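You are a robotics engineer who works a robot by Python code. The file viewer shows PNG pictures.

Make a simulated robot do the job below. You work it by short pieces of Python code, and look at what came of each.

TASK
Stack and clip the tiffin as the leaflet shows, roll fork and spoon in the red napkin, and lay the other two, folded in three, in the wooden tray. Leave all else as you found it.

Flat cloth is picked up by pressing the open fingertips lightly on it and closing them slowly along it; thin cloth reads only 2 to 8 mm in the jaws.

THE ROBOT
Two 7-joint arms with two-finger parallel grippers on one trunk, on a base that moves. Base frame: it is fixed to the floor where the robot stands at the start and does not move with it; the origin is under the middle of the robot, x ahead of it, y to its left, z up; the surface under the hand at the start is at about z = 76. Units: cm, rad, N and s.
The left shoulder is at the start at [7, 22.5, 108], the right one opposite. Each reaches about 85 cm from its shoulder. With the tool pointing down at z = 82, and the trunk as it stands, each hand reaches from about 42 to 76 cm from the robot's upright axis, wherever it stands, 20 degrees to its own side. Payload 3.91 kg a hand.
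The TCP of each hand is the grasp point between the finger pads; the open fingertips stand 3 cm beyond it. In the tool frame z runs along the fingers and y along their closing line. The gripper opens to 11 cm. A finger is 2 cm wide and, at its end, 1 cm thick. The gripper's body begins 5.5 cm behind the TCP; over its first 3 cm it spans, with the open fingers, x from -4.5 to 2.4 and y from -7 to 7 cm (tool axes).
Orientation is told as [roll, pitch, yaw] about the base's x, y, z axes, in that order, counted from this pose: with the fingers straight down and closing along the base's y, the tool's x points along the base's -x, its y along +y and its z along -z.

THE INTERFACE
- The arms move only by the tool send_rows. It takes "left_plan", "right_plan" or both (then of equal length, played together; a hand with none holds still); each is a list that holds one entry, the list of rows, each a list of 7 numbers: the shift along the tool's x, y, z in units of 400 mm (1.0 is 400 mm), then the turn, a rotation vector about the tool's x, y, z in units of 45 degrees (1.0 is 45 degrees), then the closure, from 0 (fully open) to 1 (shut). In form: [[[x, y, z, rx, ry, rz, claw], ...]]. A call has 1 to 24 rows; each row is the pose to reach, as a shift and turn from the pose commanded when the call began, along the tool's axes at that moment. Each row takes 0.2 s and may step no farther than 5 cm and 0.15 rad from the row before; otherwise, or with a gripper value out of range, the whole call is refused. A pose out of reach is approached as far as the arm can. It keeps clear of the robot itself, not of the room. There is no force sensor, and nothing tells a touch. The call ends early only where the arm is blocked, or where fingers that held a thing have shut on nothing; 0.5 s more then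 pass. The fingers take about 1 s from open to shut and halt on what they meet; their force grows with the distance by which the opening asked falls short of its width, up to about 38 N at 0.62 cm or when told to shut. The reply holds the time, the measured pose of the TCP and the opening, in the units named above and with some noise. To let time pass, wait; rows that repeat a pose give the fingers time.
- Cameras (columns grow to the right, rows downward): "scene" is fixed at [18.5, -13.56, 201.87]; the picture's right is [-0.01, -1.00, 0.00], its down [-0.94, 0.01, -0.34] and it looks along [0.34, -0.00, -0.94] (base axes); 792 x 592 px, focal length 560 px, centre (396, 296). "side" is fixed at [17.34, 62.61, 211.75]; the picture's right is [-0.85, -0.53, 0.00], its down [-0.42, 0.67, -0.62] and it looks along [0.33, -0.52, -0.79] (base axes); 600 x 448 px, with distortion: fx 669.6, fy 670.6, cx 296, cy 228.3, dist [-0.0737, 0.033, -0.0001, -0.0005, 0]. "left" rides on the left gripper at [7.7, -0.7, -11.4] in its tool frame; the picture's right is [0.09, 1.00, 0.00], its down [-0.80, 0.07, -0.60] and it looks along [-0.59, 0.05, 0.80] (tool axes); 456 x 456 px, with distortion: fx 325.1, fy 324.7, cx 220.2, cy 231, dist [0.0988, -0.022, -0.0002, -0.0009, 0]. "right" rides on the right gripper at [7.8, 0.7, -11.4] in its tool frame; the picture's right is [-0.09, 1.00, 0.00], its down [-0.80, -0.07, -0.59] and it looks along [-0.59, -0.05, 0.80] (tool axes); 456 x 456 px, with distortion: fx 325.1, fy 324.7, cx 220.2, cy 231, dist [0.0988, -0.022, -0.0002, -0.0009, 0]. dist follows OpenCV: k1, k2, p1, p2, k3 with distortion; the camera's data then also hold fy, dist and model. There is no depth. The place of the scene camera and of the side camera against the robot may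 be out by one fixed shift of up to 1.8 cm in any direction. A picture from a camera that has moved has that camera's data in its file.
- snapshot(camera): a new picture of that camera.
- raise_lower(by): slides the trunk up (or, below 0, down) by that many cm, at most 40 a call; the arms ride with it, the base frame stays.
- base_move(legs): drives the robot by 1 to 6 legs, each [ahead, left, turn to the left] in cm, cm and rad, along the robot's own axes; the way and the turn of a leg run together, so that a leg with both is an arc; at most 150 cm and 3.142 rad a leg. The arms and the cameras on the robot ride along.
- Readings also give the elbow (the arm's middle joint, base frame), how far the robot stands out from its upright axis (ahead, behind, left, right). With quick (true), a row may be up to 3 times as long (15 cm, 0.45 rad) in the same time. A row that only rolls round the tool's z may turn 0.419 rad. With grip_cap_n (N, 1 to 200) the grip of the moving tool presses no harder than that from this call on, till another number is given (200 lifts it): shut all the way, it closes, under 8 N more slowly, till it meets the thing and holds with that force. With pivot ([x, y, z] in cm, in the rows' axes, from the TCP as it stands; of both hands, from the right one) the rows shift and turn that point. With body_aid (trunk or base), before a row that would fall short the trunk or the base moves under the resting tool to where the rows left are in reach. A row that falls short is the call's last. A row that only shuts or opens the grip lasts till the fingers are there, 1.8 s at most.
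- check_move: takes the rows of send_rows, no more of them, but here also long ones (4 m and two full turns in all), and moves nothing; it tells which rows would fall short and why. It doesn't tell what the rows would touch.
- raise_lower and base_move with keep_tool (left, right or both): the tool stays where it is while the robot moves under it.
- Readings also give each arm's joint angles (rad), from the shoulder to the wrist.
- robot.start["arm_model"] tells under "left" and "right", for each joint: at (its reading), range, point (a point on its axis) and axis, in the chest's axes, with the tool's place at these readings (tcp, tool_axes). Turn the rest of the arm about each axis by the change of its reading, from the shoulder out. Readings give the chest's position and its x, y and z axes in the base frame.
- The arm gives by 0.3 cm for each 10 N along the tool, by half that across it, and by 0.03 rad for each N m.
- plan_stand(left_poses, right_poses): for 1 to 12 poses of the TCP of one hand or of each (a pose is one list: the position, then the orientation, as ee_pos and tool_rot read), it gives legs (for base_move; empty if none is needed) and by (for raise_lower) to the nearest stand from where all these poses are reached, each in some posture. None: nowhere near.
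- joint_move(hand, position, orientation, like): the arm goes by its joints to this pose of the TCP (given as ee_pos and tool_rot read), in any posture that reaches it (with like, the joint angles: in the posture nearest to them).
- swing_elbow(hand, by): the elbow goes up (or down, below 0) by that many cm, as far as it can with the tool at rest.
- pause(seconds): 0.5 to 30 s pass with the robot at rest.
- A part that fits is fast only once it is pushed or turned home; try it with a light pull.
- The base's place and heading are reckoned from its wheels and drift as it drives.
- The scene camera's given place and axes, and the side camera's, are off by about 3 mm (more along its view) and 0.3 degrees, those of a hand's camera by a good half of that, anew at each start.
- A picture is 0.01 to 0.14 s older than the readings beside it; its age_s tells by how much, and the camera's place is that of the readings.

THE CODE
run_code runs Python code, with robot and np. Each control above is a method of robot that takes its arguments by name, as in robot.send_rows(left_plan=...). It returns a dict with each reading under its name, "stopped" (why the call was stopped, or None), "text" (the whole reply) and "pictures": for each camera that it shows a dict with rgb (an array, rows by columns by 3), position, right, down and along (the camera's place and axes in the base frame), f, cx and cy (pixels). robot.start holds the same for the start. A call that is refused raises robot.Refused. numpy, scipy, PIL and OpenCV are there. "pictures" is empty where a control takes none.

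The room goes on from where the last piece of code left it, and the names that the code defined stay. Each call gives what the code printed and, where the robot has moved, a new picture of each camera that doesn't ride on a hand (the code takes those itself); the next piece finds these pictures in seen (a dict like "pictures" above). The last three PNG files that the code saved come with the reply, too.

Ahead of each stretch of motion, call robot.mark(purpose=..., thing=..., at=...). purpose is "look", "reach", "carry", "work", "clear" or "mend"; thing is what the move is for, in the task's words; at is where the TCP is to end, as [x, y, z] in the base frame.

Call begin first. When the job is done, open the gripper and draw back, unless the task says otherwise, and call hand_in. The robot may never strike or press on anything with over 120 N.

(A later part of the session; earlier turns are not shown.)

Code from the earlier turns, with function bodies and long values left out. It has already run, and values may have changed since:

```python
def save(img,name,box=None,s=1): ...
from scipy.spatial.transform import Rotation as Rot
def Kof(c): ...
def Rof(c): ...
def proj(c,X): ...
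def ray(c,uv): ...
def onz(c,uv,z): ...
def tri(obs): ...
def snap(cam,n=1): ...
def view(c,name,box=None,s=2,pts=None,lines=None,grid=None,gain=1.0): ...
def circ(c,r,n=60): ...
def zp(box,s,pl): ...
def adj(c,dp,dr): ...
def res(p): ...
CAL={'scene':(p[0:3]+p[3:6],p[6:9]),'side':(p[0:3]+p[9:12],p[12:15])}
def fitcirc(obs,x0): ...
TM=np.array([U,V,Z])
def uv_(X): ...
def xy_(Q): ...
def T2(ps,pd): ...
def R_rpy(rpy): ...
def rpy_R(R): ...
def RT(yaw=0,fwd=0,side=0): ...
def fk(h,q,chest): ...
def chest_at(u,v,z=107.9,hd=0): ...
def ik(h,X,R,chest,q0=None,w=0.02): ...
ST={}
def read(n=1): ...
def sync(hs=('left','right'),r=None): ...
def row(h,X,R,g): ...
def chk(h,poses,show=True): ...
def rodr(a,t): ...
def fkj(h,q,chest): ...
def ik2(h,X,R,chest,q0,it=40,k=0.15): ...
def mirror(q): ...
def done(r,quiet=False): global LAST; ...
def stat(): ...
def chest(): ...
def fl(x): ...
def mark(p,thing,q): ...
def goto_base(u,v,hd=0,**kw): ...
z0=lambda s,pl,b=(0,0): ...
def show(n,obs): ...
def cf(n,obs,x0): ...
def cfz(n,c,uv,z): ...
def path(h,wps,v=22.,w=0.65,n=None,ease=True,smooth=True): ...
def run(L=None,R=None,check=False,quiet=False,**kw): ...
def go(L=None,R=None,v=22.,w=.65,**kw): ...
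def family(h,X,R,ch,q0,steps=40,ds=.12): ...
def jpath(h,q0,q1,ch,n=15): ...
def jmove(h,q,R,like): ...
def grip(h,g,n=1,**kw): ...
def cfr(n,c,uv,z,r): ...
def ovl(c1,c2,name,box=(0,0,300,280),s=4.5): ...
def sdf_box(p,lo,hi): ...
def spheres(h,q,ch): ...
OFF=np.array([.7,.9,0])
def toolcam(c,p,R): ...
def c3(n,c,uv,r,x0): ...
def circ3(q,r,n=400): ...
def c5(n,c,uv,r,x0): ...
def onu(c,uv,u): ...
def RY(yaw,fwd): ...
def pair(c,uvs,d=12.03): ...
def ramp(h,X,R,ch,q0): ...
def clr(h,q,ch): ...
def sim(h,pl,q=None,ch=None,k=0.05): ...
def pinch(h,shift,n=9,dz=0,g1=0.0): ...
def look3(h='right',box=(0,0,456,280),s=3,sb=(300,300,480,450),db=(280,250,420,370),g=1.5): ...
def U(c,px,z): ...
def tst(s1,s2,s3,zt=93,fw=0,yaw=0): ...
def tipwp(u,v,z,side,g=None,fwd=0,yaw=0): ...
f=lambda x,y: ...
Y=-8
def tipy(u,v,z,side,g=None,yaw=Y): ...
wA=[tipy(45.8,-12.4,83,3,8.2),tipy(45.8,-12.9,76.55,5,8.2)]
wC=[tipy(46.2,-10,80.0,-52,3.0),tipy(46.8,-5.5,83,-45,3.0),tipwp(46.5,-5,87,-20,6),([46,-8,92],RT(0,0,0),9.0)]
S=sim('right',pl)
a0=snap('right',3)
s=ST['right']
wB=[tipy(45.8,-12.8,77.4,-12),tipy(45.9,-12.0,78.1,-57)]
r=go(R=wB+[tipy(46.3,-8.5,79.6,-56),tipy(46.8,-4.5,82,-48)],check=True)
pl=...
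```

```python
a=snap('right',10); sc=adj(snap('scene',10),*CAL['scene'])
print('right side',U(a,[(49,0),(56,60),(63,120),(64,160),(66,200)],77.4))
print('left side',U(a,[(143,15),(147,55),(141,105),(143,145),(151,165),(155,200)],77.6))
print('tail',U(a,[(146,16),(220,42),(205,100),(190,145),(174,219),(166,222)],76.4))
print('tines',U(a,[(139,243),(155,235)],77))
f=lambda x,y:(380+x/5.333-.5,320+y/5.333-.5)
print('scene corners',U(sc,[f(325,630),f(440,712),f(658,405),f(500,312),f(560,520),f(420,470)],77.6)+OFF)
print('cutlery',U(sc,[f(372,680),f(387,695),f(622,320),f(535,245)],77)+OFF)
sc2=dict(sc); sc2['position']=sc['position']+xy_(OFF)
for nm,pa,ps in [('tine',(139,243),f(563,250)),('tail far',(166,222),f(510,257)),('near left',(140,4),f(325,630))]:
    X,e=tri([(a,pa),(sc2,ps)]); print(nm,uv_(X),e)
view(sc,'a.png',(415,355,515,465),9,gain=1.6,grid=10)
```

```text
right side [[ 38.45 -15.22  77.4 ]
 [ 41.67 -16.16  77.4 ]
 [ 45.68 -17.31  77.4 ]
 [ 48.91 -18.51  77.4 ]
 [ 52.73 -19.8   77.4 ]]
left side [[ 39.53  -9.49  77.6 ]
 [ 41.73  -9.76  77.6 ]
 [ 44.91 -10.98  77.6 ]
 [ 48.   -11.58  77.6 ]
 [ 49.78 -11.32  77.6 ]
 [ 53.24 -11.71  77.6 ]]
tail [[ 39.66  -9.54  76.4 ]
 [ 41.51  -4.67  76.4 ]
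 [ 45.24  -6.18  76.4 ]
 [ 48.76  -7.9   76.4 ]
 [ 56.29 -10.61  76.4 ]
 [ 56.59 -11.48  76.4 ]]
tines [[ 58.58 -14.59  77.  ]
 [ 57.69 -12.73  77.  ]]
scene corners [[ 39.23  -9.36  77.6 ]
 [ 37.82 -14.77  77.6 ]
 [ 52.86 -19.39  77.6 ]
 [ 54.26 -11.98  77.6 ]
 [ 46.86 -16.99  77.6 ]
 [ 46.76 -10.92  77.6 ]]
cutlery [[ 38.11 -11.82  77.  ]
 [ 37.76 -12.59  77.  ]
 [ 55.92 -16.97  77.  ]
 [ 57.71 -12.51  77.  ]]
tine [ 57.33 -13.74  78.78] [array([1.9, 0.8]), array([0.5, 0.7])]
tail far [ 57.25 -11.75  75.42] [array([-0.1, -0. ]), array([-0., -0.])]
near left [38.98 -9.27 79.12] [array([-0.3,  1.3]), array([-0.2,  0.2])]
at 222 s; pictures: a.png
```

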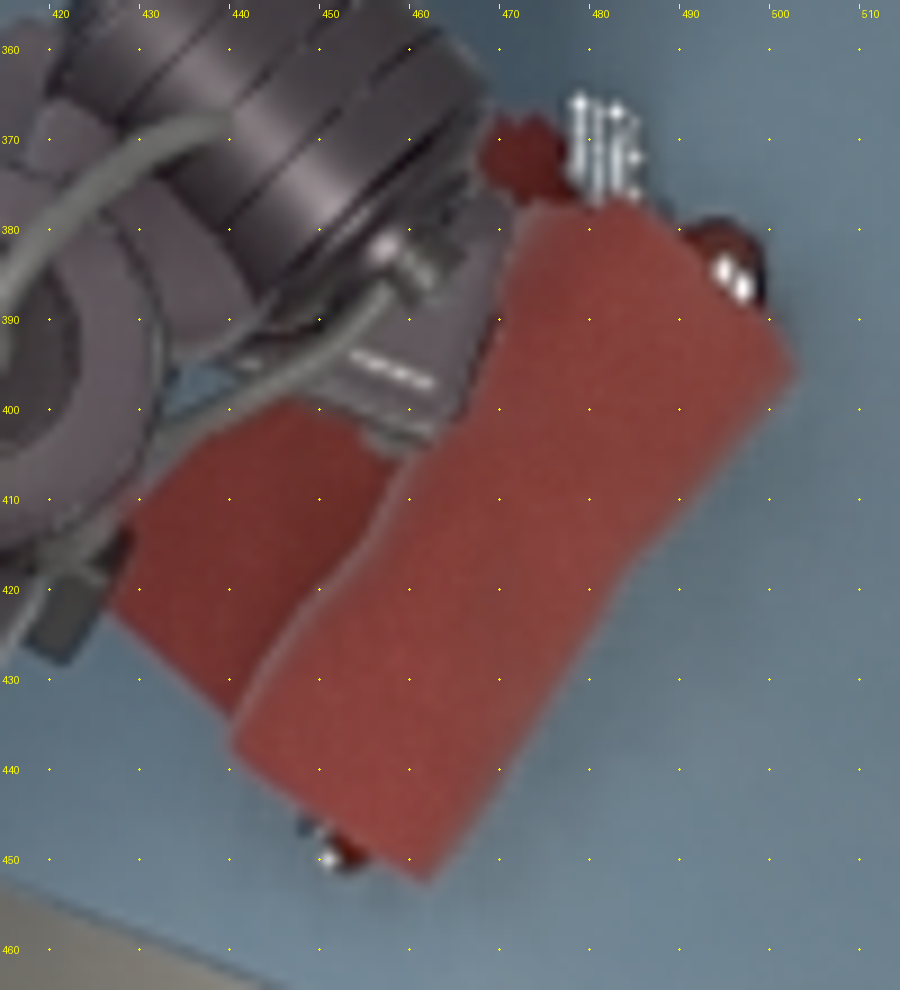

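```python
Y=-12; sv=np.array([np.sin(np.radians(-Y)),np.cos(np.radians(Y))]); O=np.array([46.9,-13.6])
def ts(s,z,side,g=None):
    p=O+s*sv; return tipy(p[0],p[1],z,side,g,yaw=Y)
def lt(s,z,side,g):
    "left pad tip at (s,z)"
    a=np.radians(side); return ts(s-g/2*np.cos(a),z-g/2*np.sin(a),side,g)
wA=[lt(-0.5,83,12,5.2),lt(0,78.25,19,5.2)]
wB=[ts(0.2,80.0,8),ts(2.8,81.3,-15),ts(5.8,80.3,-35),ts(7.5,78.3,-48)]
pl=path('right',wA+wB+[ts(11,79.8,-48),ts(15,83,-40)],v=12); S=sim('right',pl); print(min(s[3][1] for s in S),max(s[1] for s in S)); r=run(None,pl,check=True)
if 'every row' in r['text'] and min(s[3][1] for s in S)>1:
    mark('reach','red napkin',wA[-1][0])
    go(R=wA,v=15)
    a0=snap('right',3); view(a0,'a.png',(0,0,456,280),2.5,gain=1.5)
```

```text
0.0 0.0
22 rows: every row is in reach
at 222 s; pictures: scene, side
```

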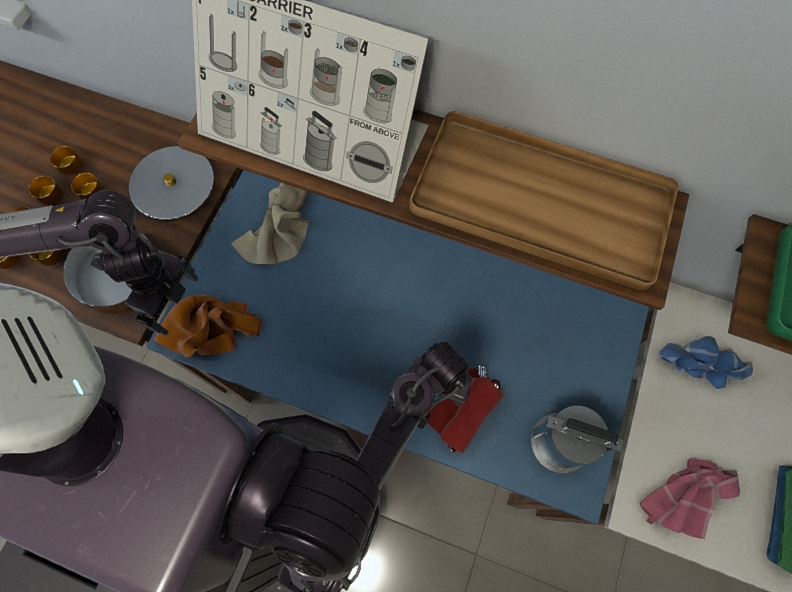

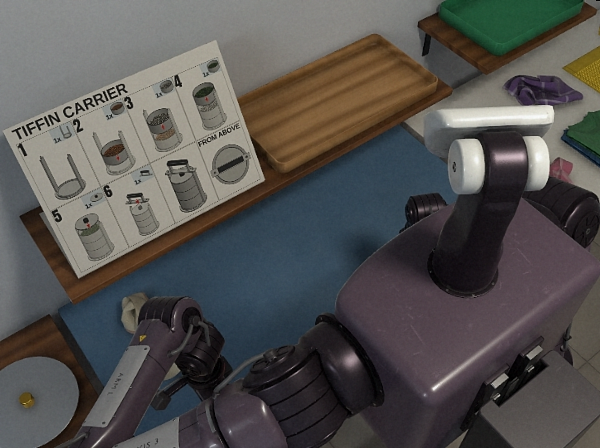

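```python
wA=[lt(0.3,83,3,5.0),lt(0,77.8,7,5.0)]
wB=[ts(0.2,80.0,0),ts(2.8,81.3,-18),ts(5.8,80.3,-36),ts(7.5,78.3,-48)]
pl=path('right',wA+wB+[ts(11,79.8,-48),ts(15,83,-40)],v=12); S=sim('right',pl); print(min(s[3][1] for s in S),max(s[1] for s in S)); r=run(None,pl,check=True)
if 'every row' in r['text'] and min(s[3][1] for s in S)>1.5:
    mark('reach','red napkin',wA[-1][0])
    go(R=wA,v=14)
    a0=snap('right',3); view(a0,'a.png',(0,0,456,280),2.5,gain=1.5)
```

```text
1.8 0.0
21 rows: every row is in reach
left uv [ 41.69  48.49 100.99] z [ 0.  0. -1.] x [-0.  1.  0.] open 11.0 q [ 0.66  1.17 -1.1   2.24 -1.46 -0.49  0.95] elb [ 27.71  73.34 130.5 ]
right uv [ 46.33 -16.42  80.57] z [ 0.03  0.12 -0.99] x [-0.98  0.21 -0.  ] open 5.04 q [ 0.02 -0.17  0.79  1.42  0.15 -1.37 -0.73] elb [ 21.26   5.18 110.7 ]
base [12.02 23.97] hd 0.5 chest z 140.48 t 224.5
 err right [ 0.02 -0.03  0.1 ] [ 0.22 -0.28  0.04]
at 224 s; pictures: scene, side, a.png
```

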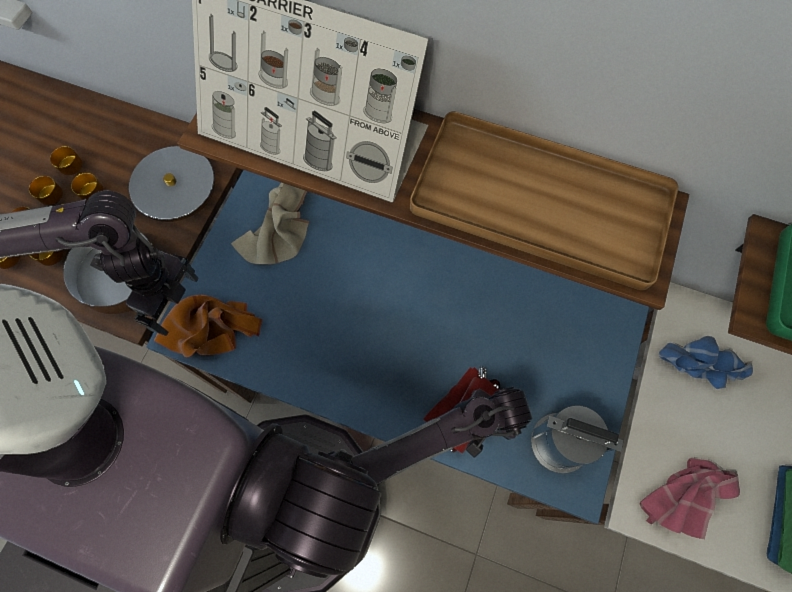

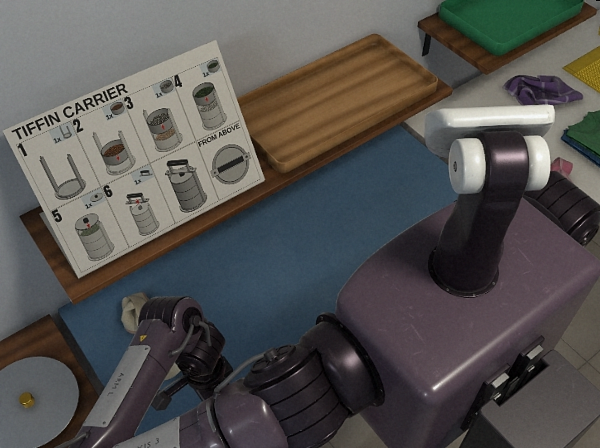

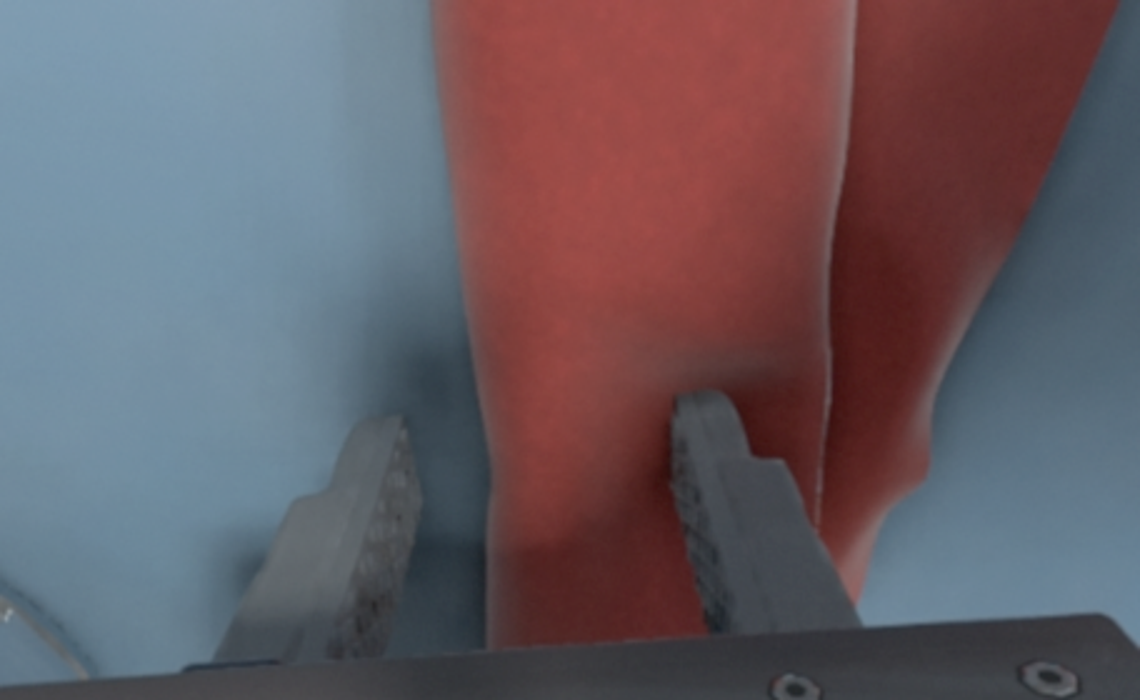

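```python
pl=[]
for g,z in [(4.2,77.6),(3.3,77.5),(2.4,77.45),(1.6,77.45),(1.0,77.45)]:
    q,R,_=lt(0,z,7,g); pl.append((xy_(q),R,g))
pl+=[(pl[-1][0],pl[-1][1],0)]
run(None,pl,grip_cap_n=25)
P=look3('right',sb=(380,320,560,470),db=(280,200,420,320))
```

```text
left uv [ 41.71  48.52 100.97] z [ 0.  0. -1.] x [-0.  1.  0.] open 11.0 q [ 0.67  1.17 -1.1   2.24 -1.46 -0.49  0.95] elb [ 27.71  73.34 130.5 ]
right uv [ 46.74 -14.5   80.66] z [ 0.03  0.12 -0.99] x [-0.98  0.21 -0.  ] open 0.82 q [ 0.   -0.2   0.74  1.44  0.18 -1.37 -0.7 ] elb [ 20.62   6.01 110.8 ]
base [12.02 23.97] hd 0.5 chest z 140.47 t 227.3
 err right [ 0.02 -0.06  0.29] [-0.05 -0.17 -0.07]
at 228 s; pictures: scene, side, a.png, b.png
```

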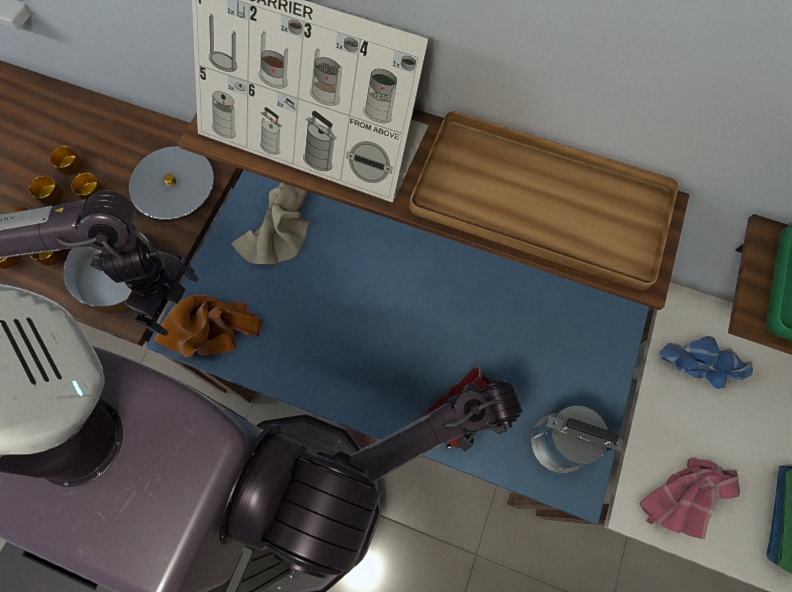

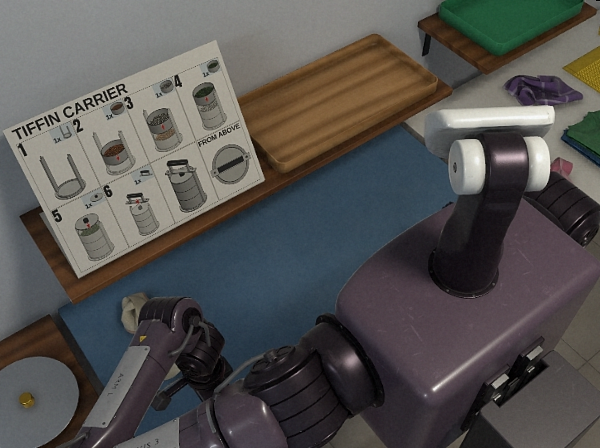

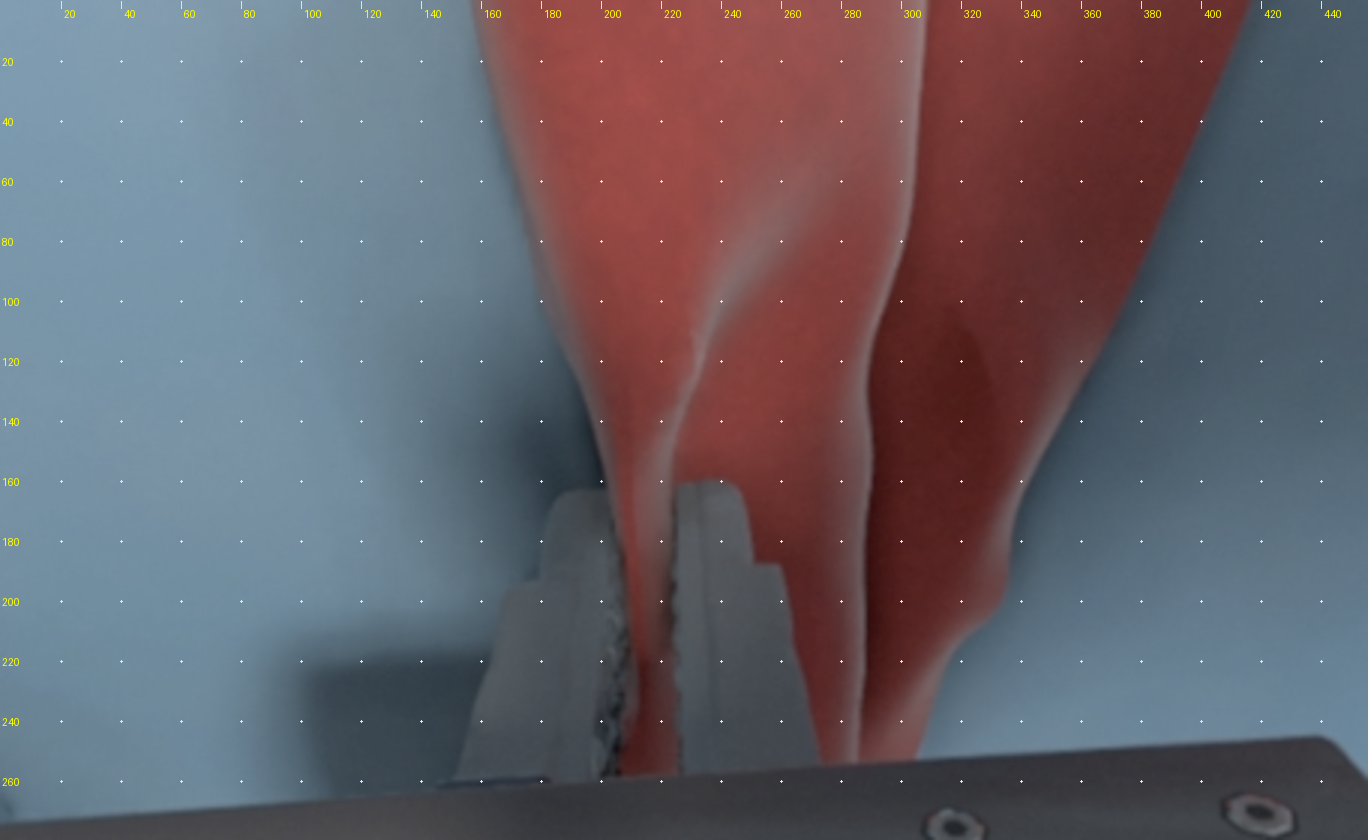

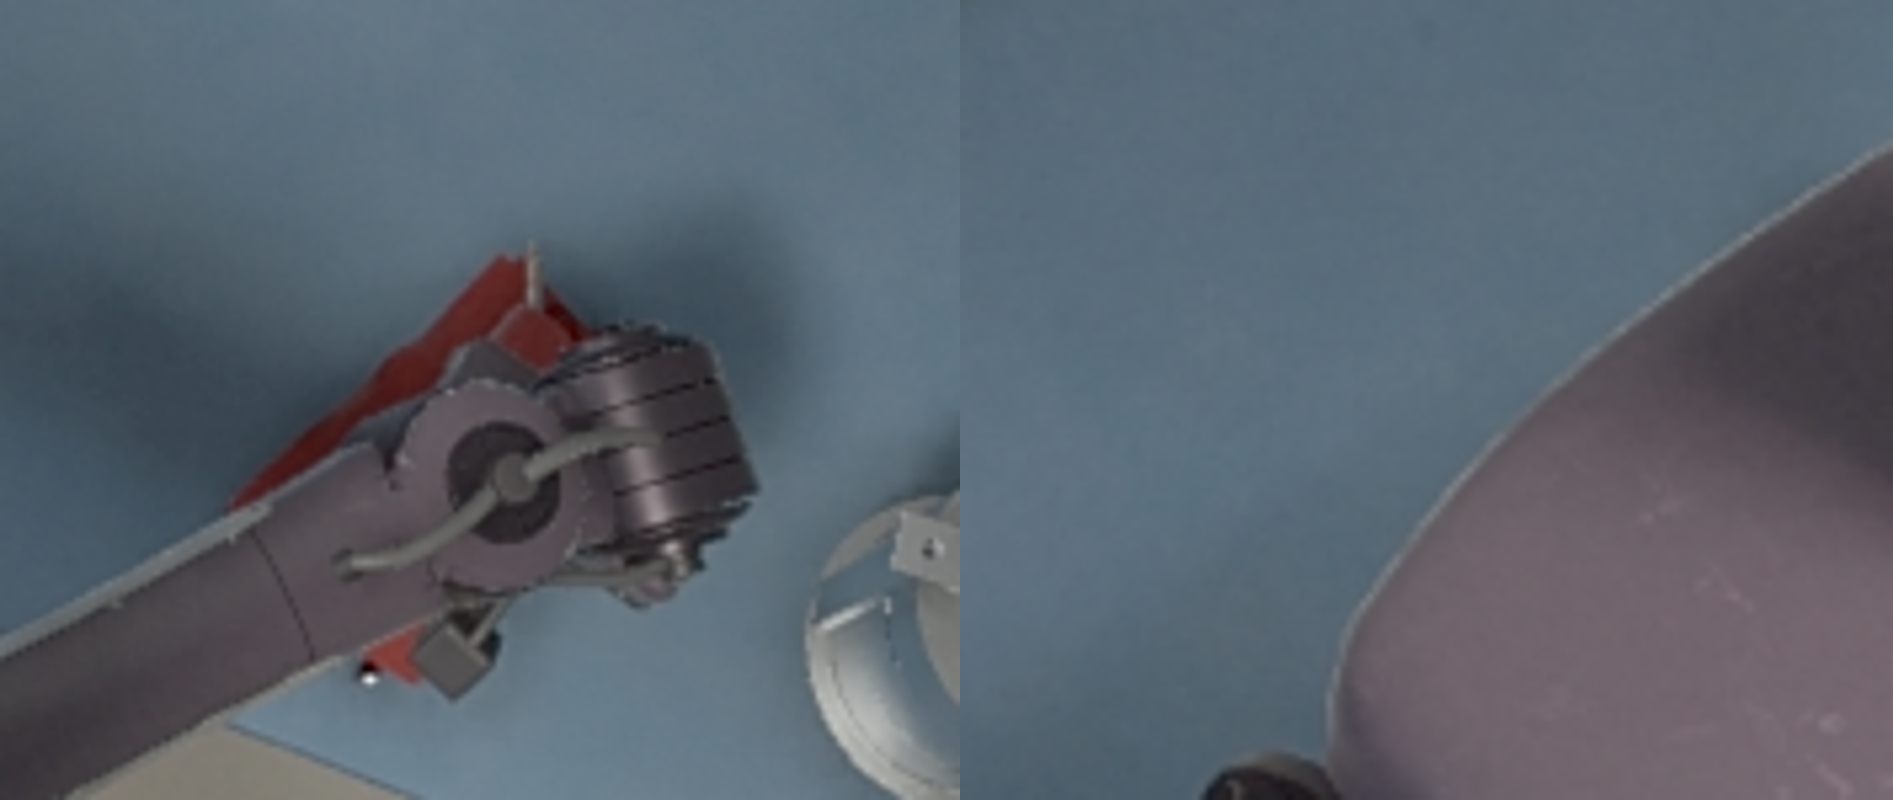

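```python
mark('work','red napkin',wB[-1][0])
go(R=[ts(0.3,80.0,0),ts(2.8,81.3,-18),ts(5.8,80.4,-36),ts(7.6,78.4,-48)],v=9,w=.55)
P=look3('right',sb=(380,320,560,470),db=(280,200,420,320))
```

```text
left uv [ 41.72  48.53 100.97] z [ 0.  0. -1.] x [-0.  1.  0.] open 11.0 q [ 0.66  1.17 -1.1   2.24 -1.46 -0.49  0.95] elb [ 27.67  73.44 130.6 ]
right uv [48.94 -3.97 80.45] z [-0.16 -0.73 -0.67] x [-0.98  0.21  0.  ] open 0.49 q [ 0.31  0.29 -1.16  0.97  0.92 -1.71  0.23] elb [ 28.79  -5.21 112.8 ]
base [12.02 23.97] hd 0.5 chest z 140.47 t 230.3
 err right [-0.    0.02  0.04] [-0.29  0.06 -0.07]
at 230 s; pictures: scene, side, a.png, b.png
```

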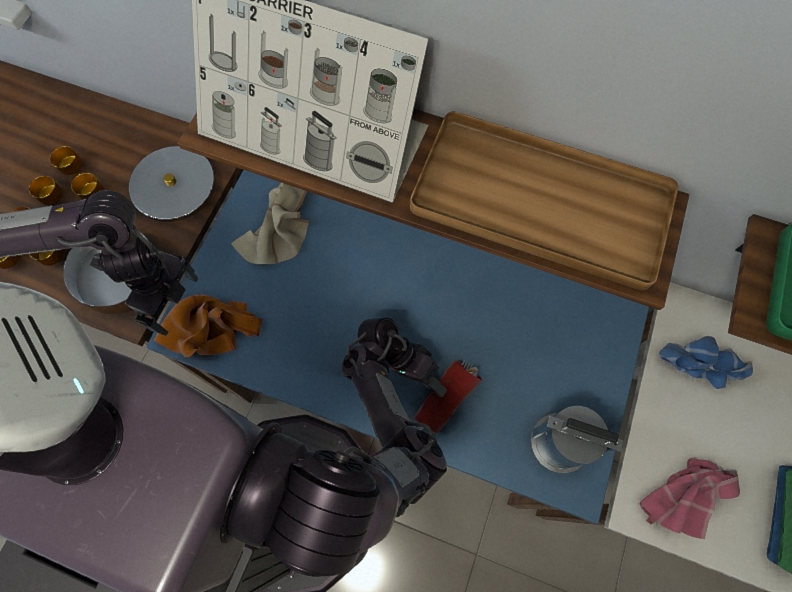

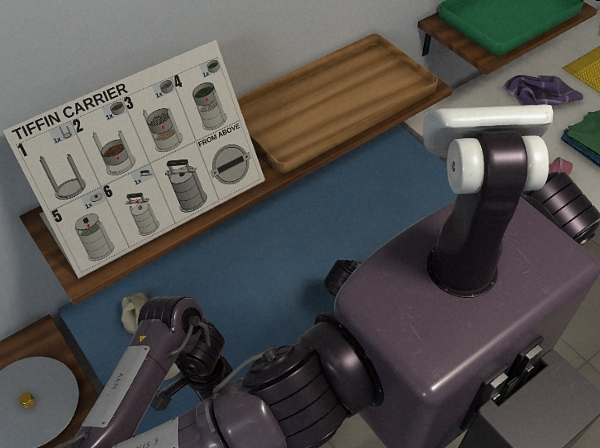

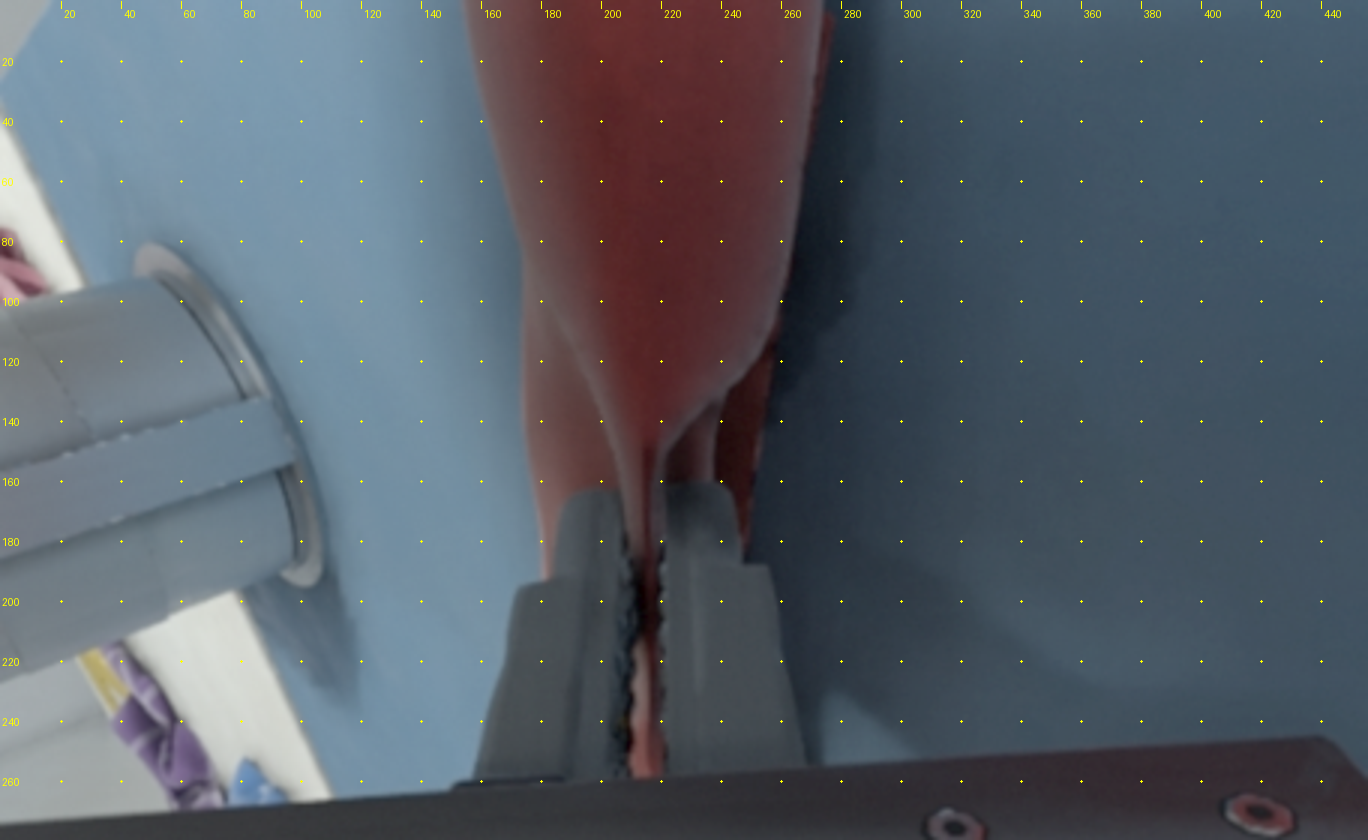

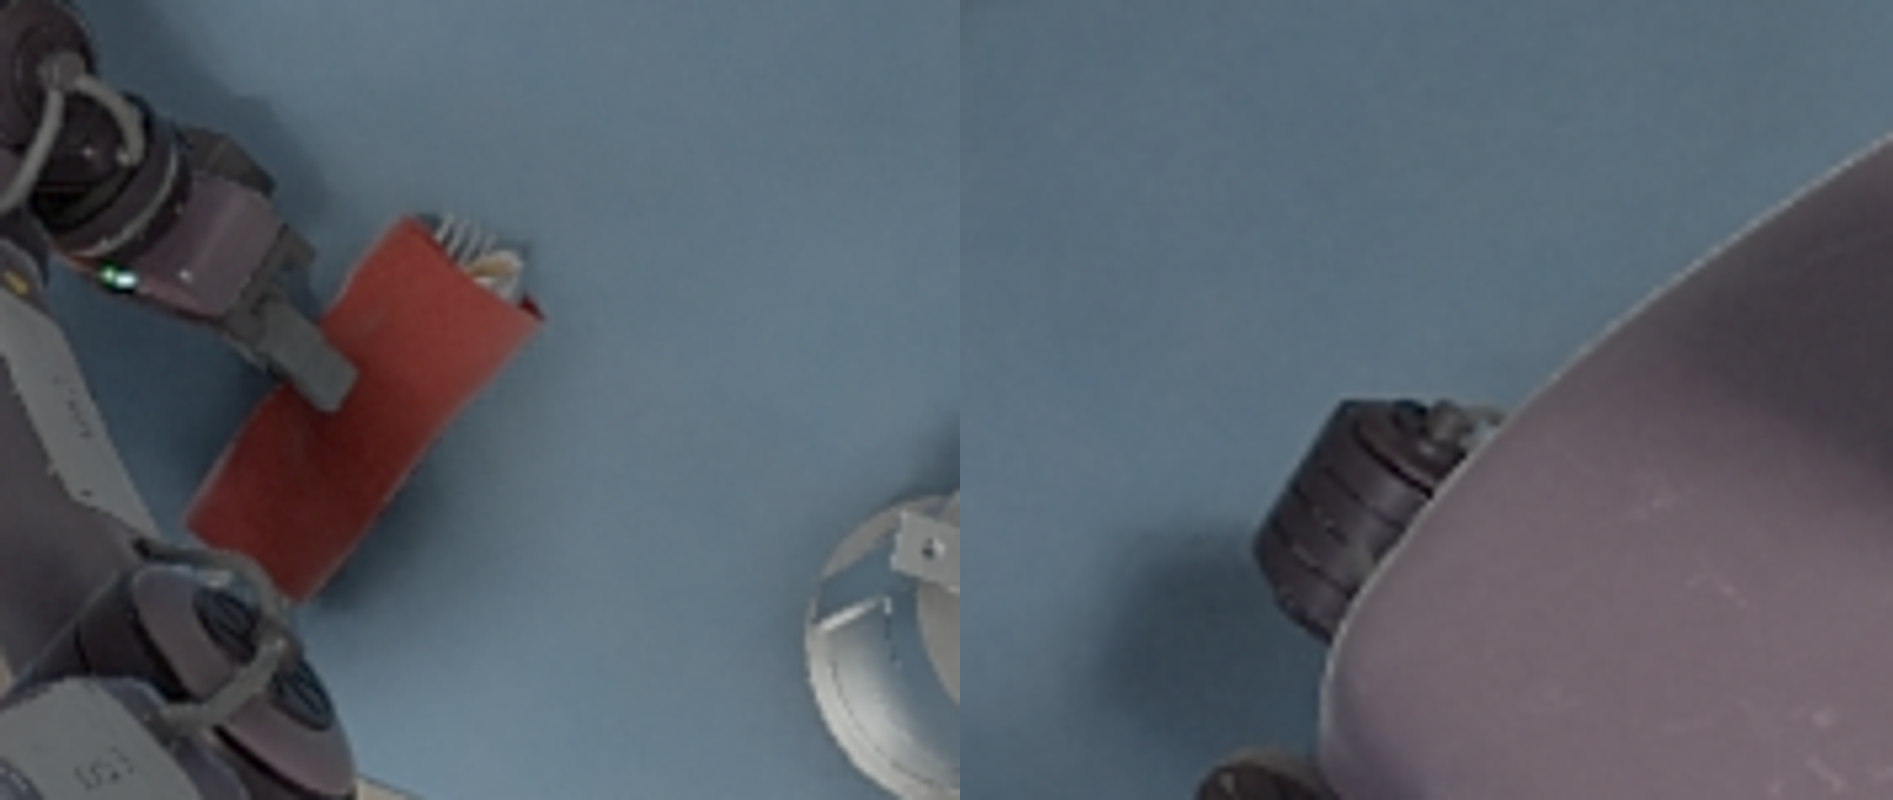

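```python
mark('clear','red napkin',[48,6,92])
q1=ts(7.8,78.0,-48); q2=ts(8.0,78.3,-48)
pl=[(xy_(q1[0]),q1[1],0),(xy_(q2[0]),q2[1],2.4),(xy_(q2[0]),q2[1],2.4)]
old=dict(ST['right']); ST['right'].update(p=pl[-1][0],g=2.4)
pl+=path('right',[ts(12,79.0,-48,2.6),ts(15.5,82,-38,3.0),([48,6,92],RT(0,0,0),6.0)],v=16)
ST['right'].update(old)
run(None,pl,grip_cap_n=200)
P=look3('right',sb=(360,320,540,470),db=(280,200,420,320))
```

```text
left uv [ 41.71  48.51 100.98] z [ 0.  0. -1.] x [-0.  1.  0.] open 11.0 q [ 0.67  1.17 -1.1   2.24 -1.46 -0.49  0.95] elb [ 27.71  73.34 130.5 ]
right uv [47.96  5.98 92.05] z [ 0. -0. -1.] x [-1. -0. -0.] open 6.1 q [-0.28  0.11 -0.27  1.92  0.42 -1.62 -0.13] elb [ 12.91  -1.25 111.2 ]
base [12.02 23.97] hd 0.5 chest z 140.43 t 234.5
 err right [-0.04 -0.02  0.05] [-0.23 -0.11  0.13]
at 235 s; pictures: scene, side, a.png, b.png
```

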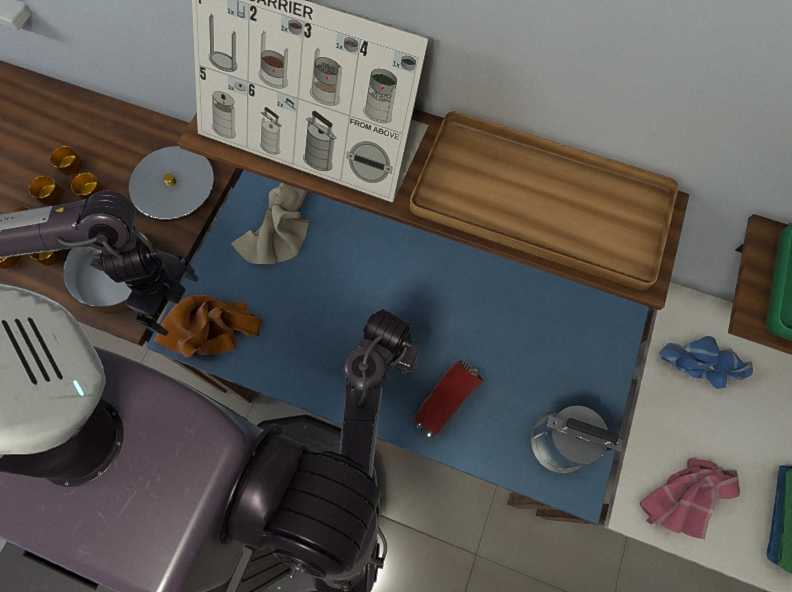

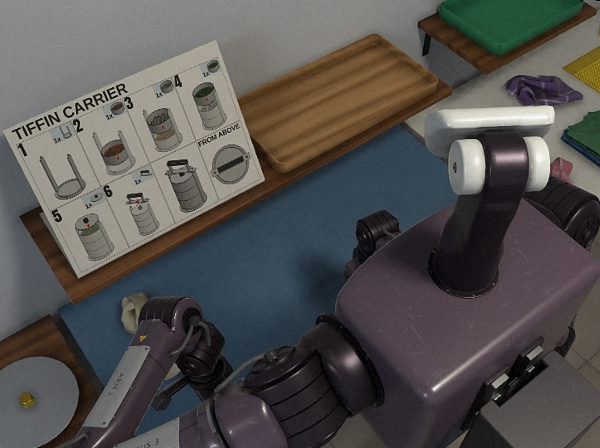

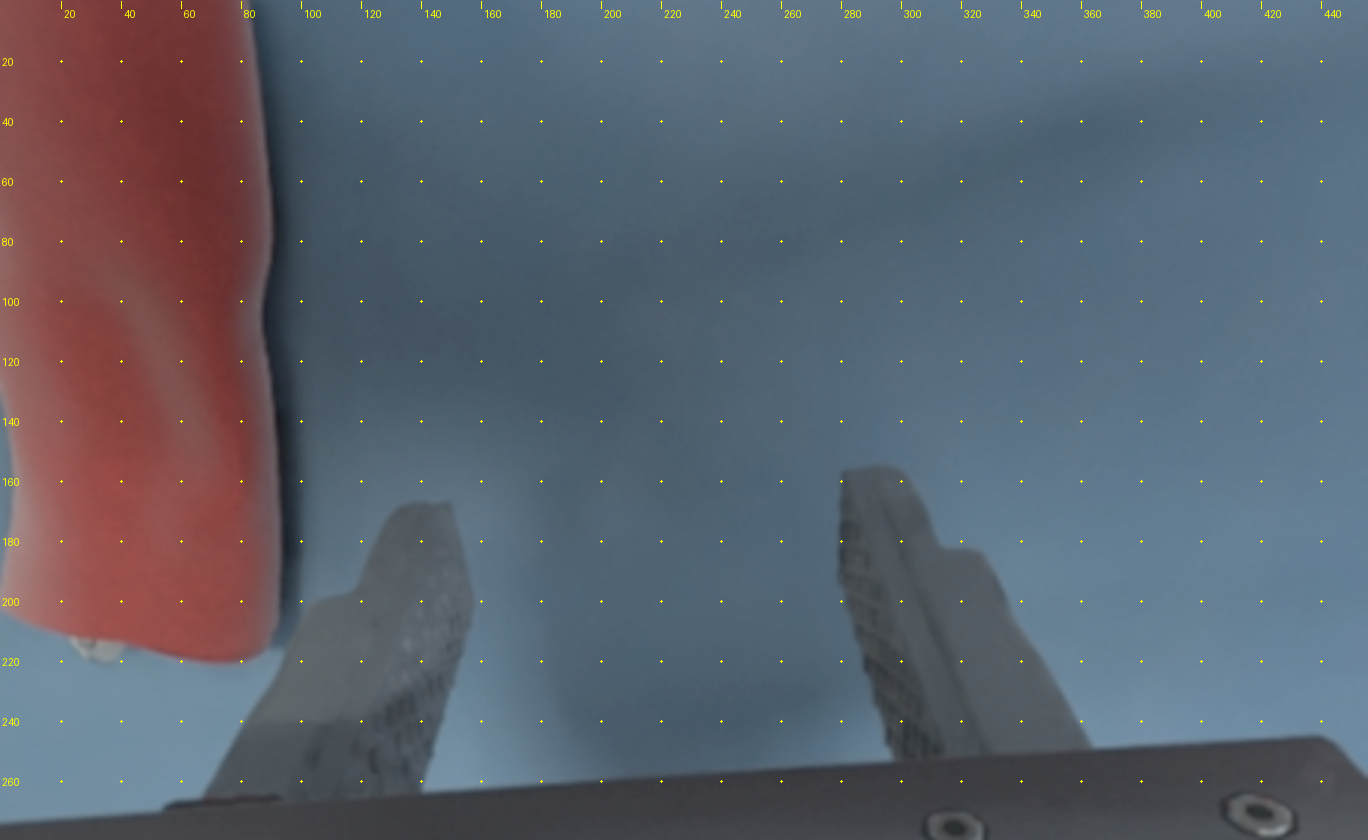

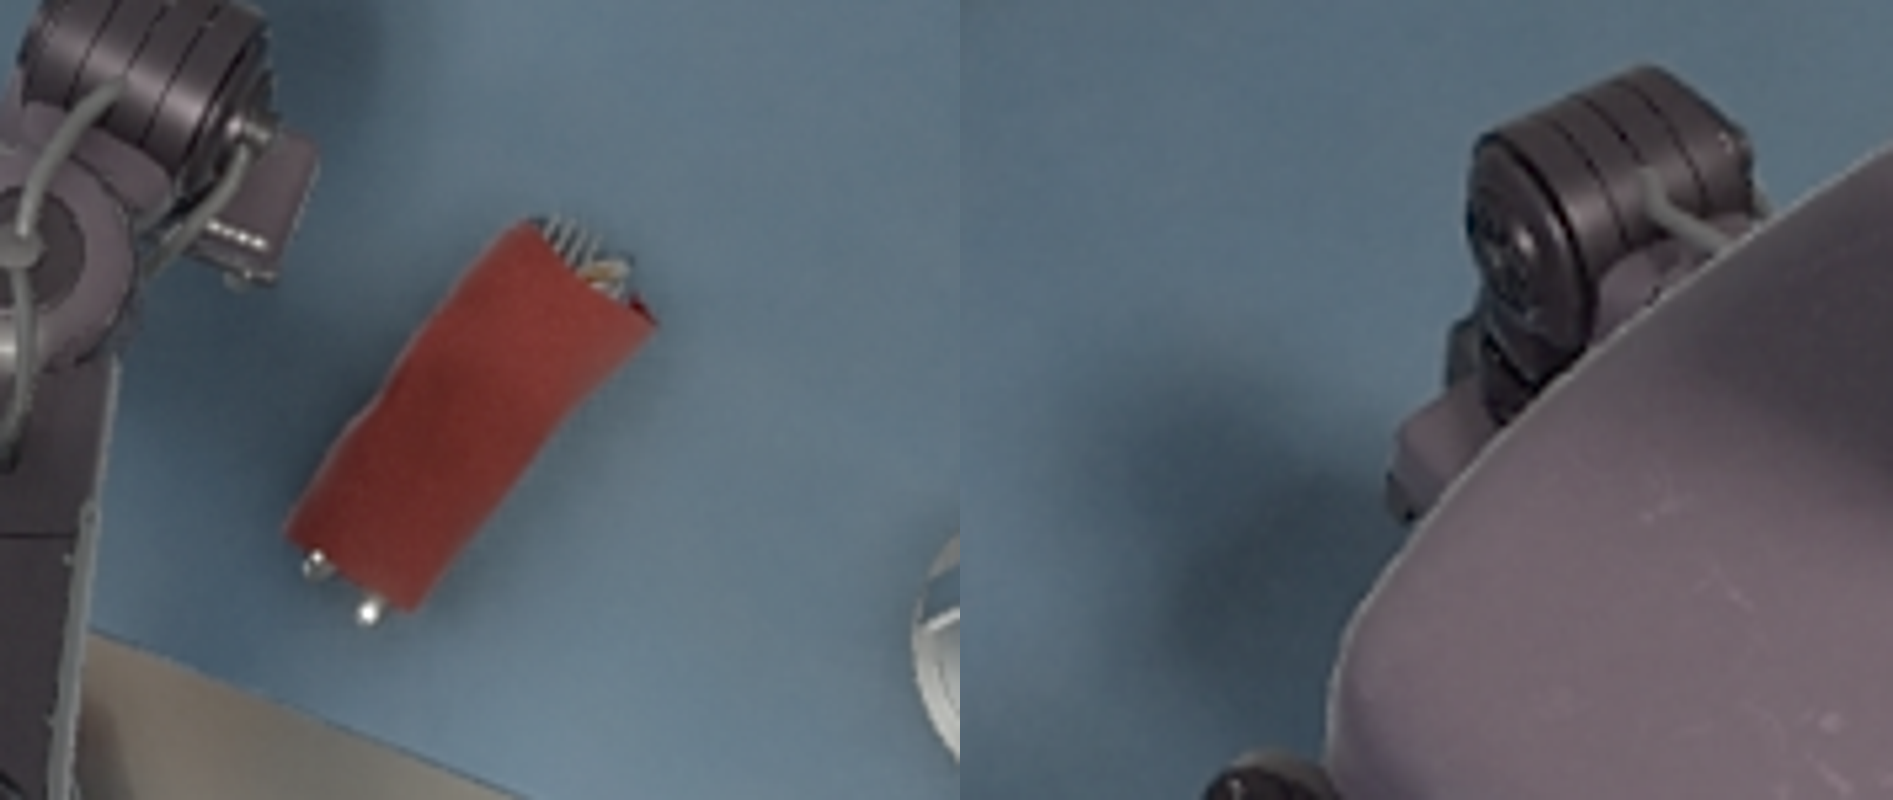

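```python
def FC(name,n=8):
    c=adj(snap(name,n),*CAL[name]); c['position']=c['position']+xy_(OFF); return c
sc=FC('scene',10); f=lambda x,y:(360+x/5.333-.5,320+y/5.333-.5)
print('roll corners',U(sc,[f(285,530),f(415,610),f(657,322),f(522,220),f(375,400),f(545,440)],77.8))
print('cutlery',U(sc,[f(315,570),f(368,615),f(620,262),f(565,222)],77))
view(sc,'a.png',(135,165,335,375),5.5,gain=1.7,grid=20)
l3=snap('left',10); view(l3,'b.png',(100,0,400,200),4.5,gain=1.4,grid=20)
sd=FC('side',10); view(sd,'c.png',(100,270,260,448),6,gain=1.6,grid=20)
```

```text
roll corners [[ 40.86  -2.37  77.8 ]
 [ 39.72  -8.45  77.8 ]
 [ 54.56 -14.09  77.8 ]
 [ 56.72  -7.35  77.8 ]
 [ 47.23  -4.05  77.8 ]
 [ 48.17 -11.23  77.8 ]]
cutlery [[ 39.88  -4.08  77.  ]
 [ 38.95  -6.73  77.  ]
 [ 56.67 -11.87  77.  ]
 [ 57.5   -9.12  77.  ]]
at 235 s; pictures: a.png, b.png, c.png
```

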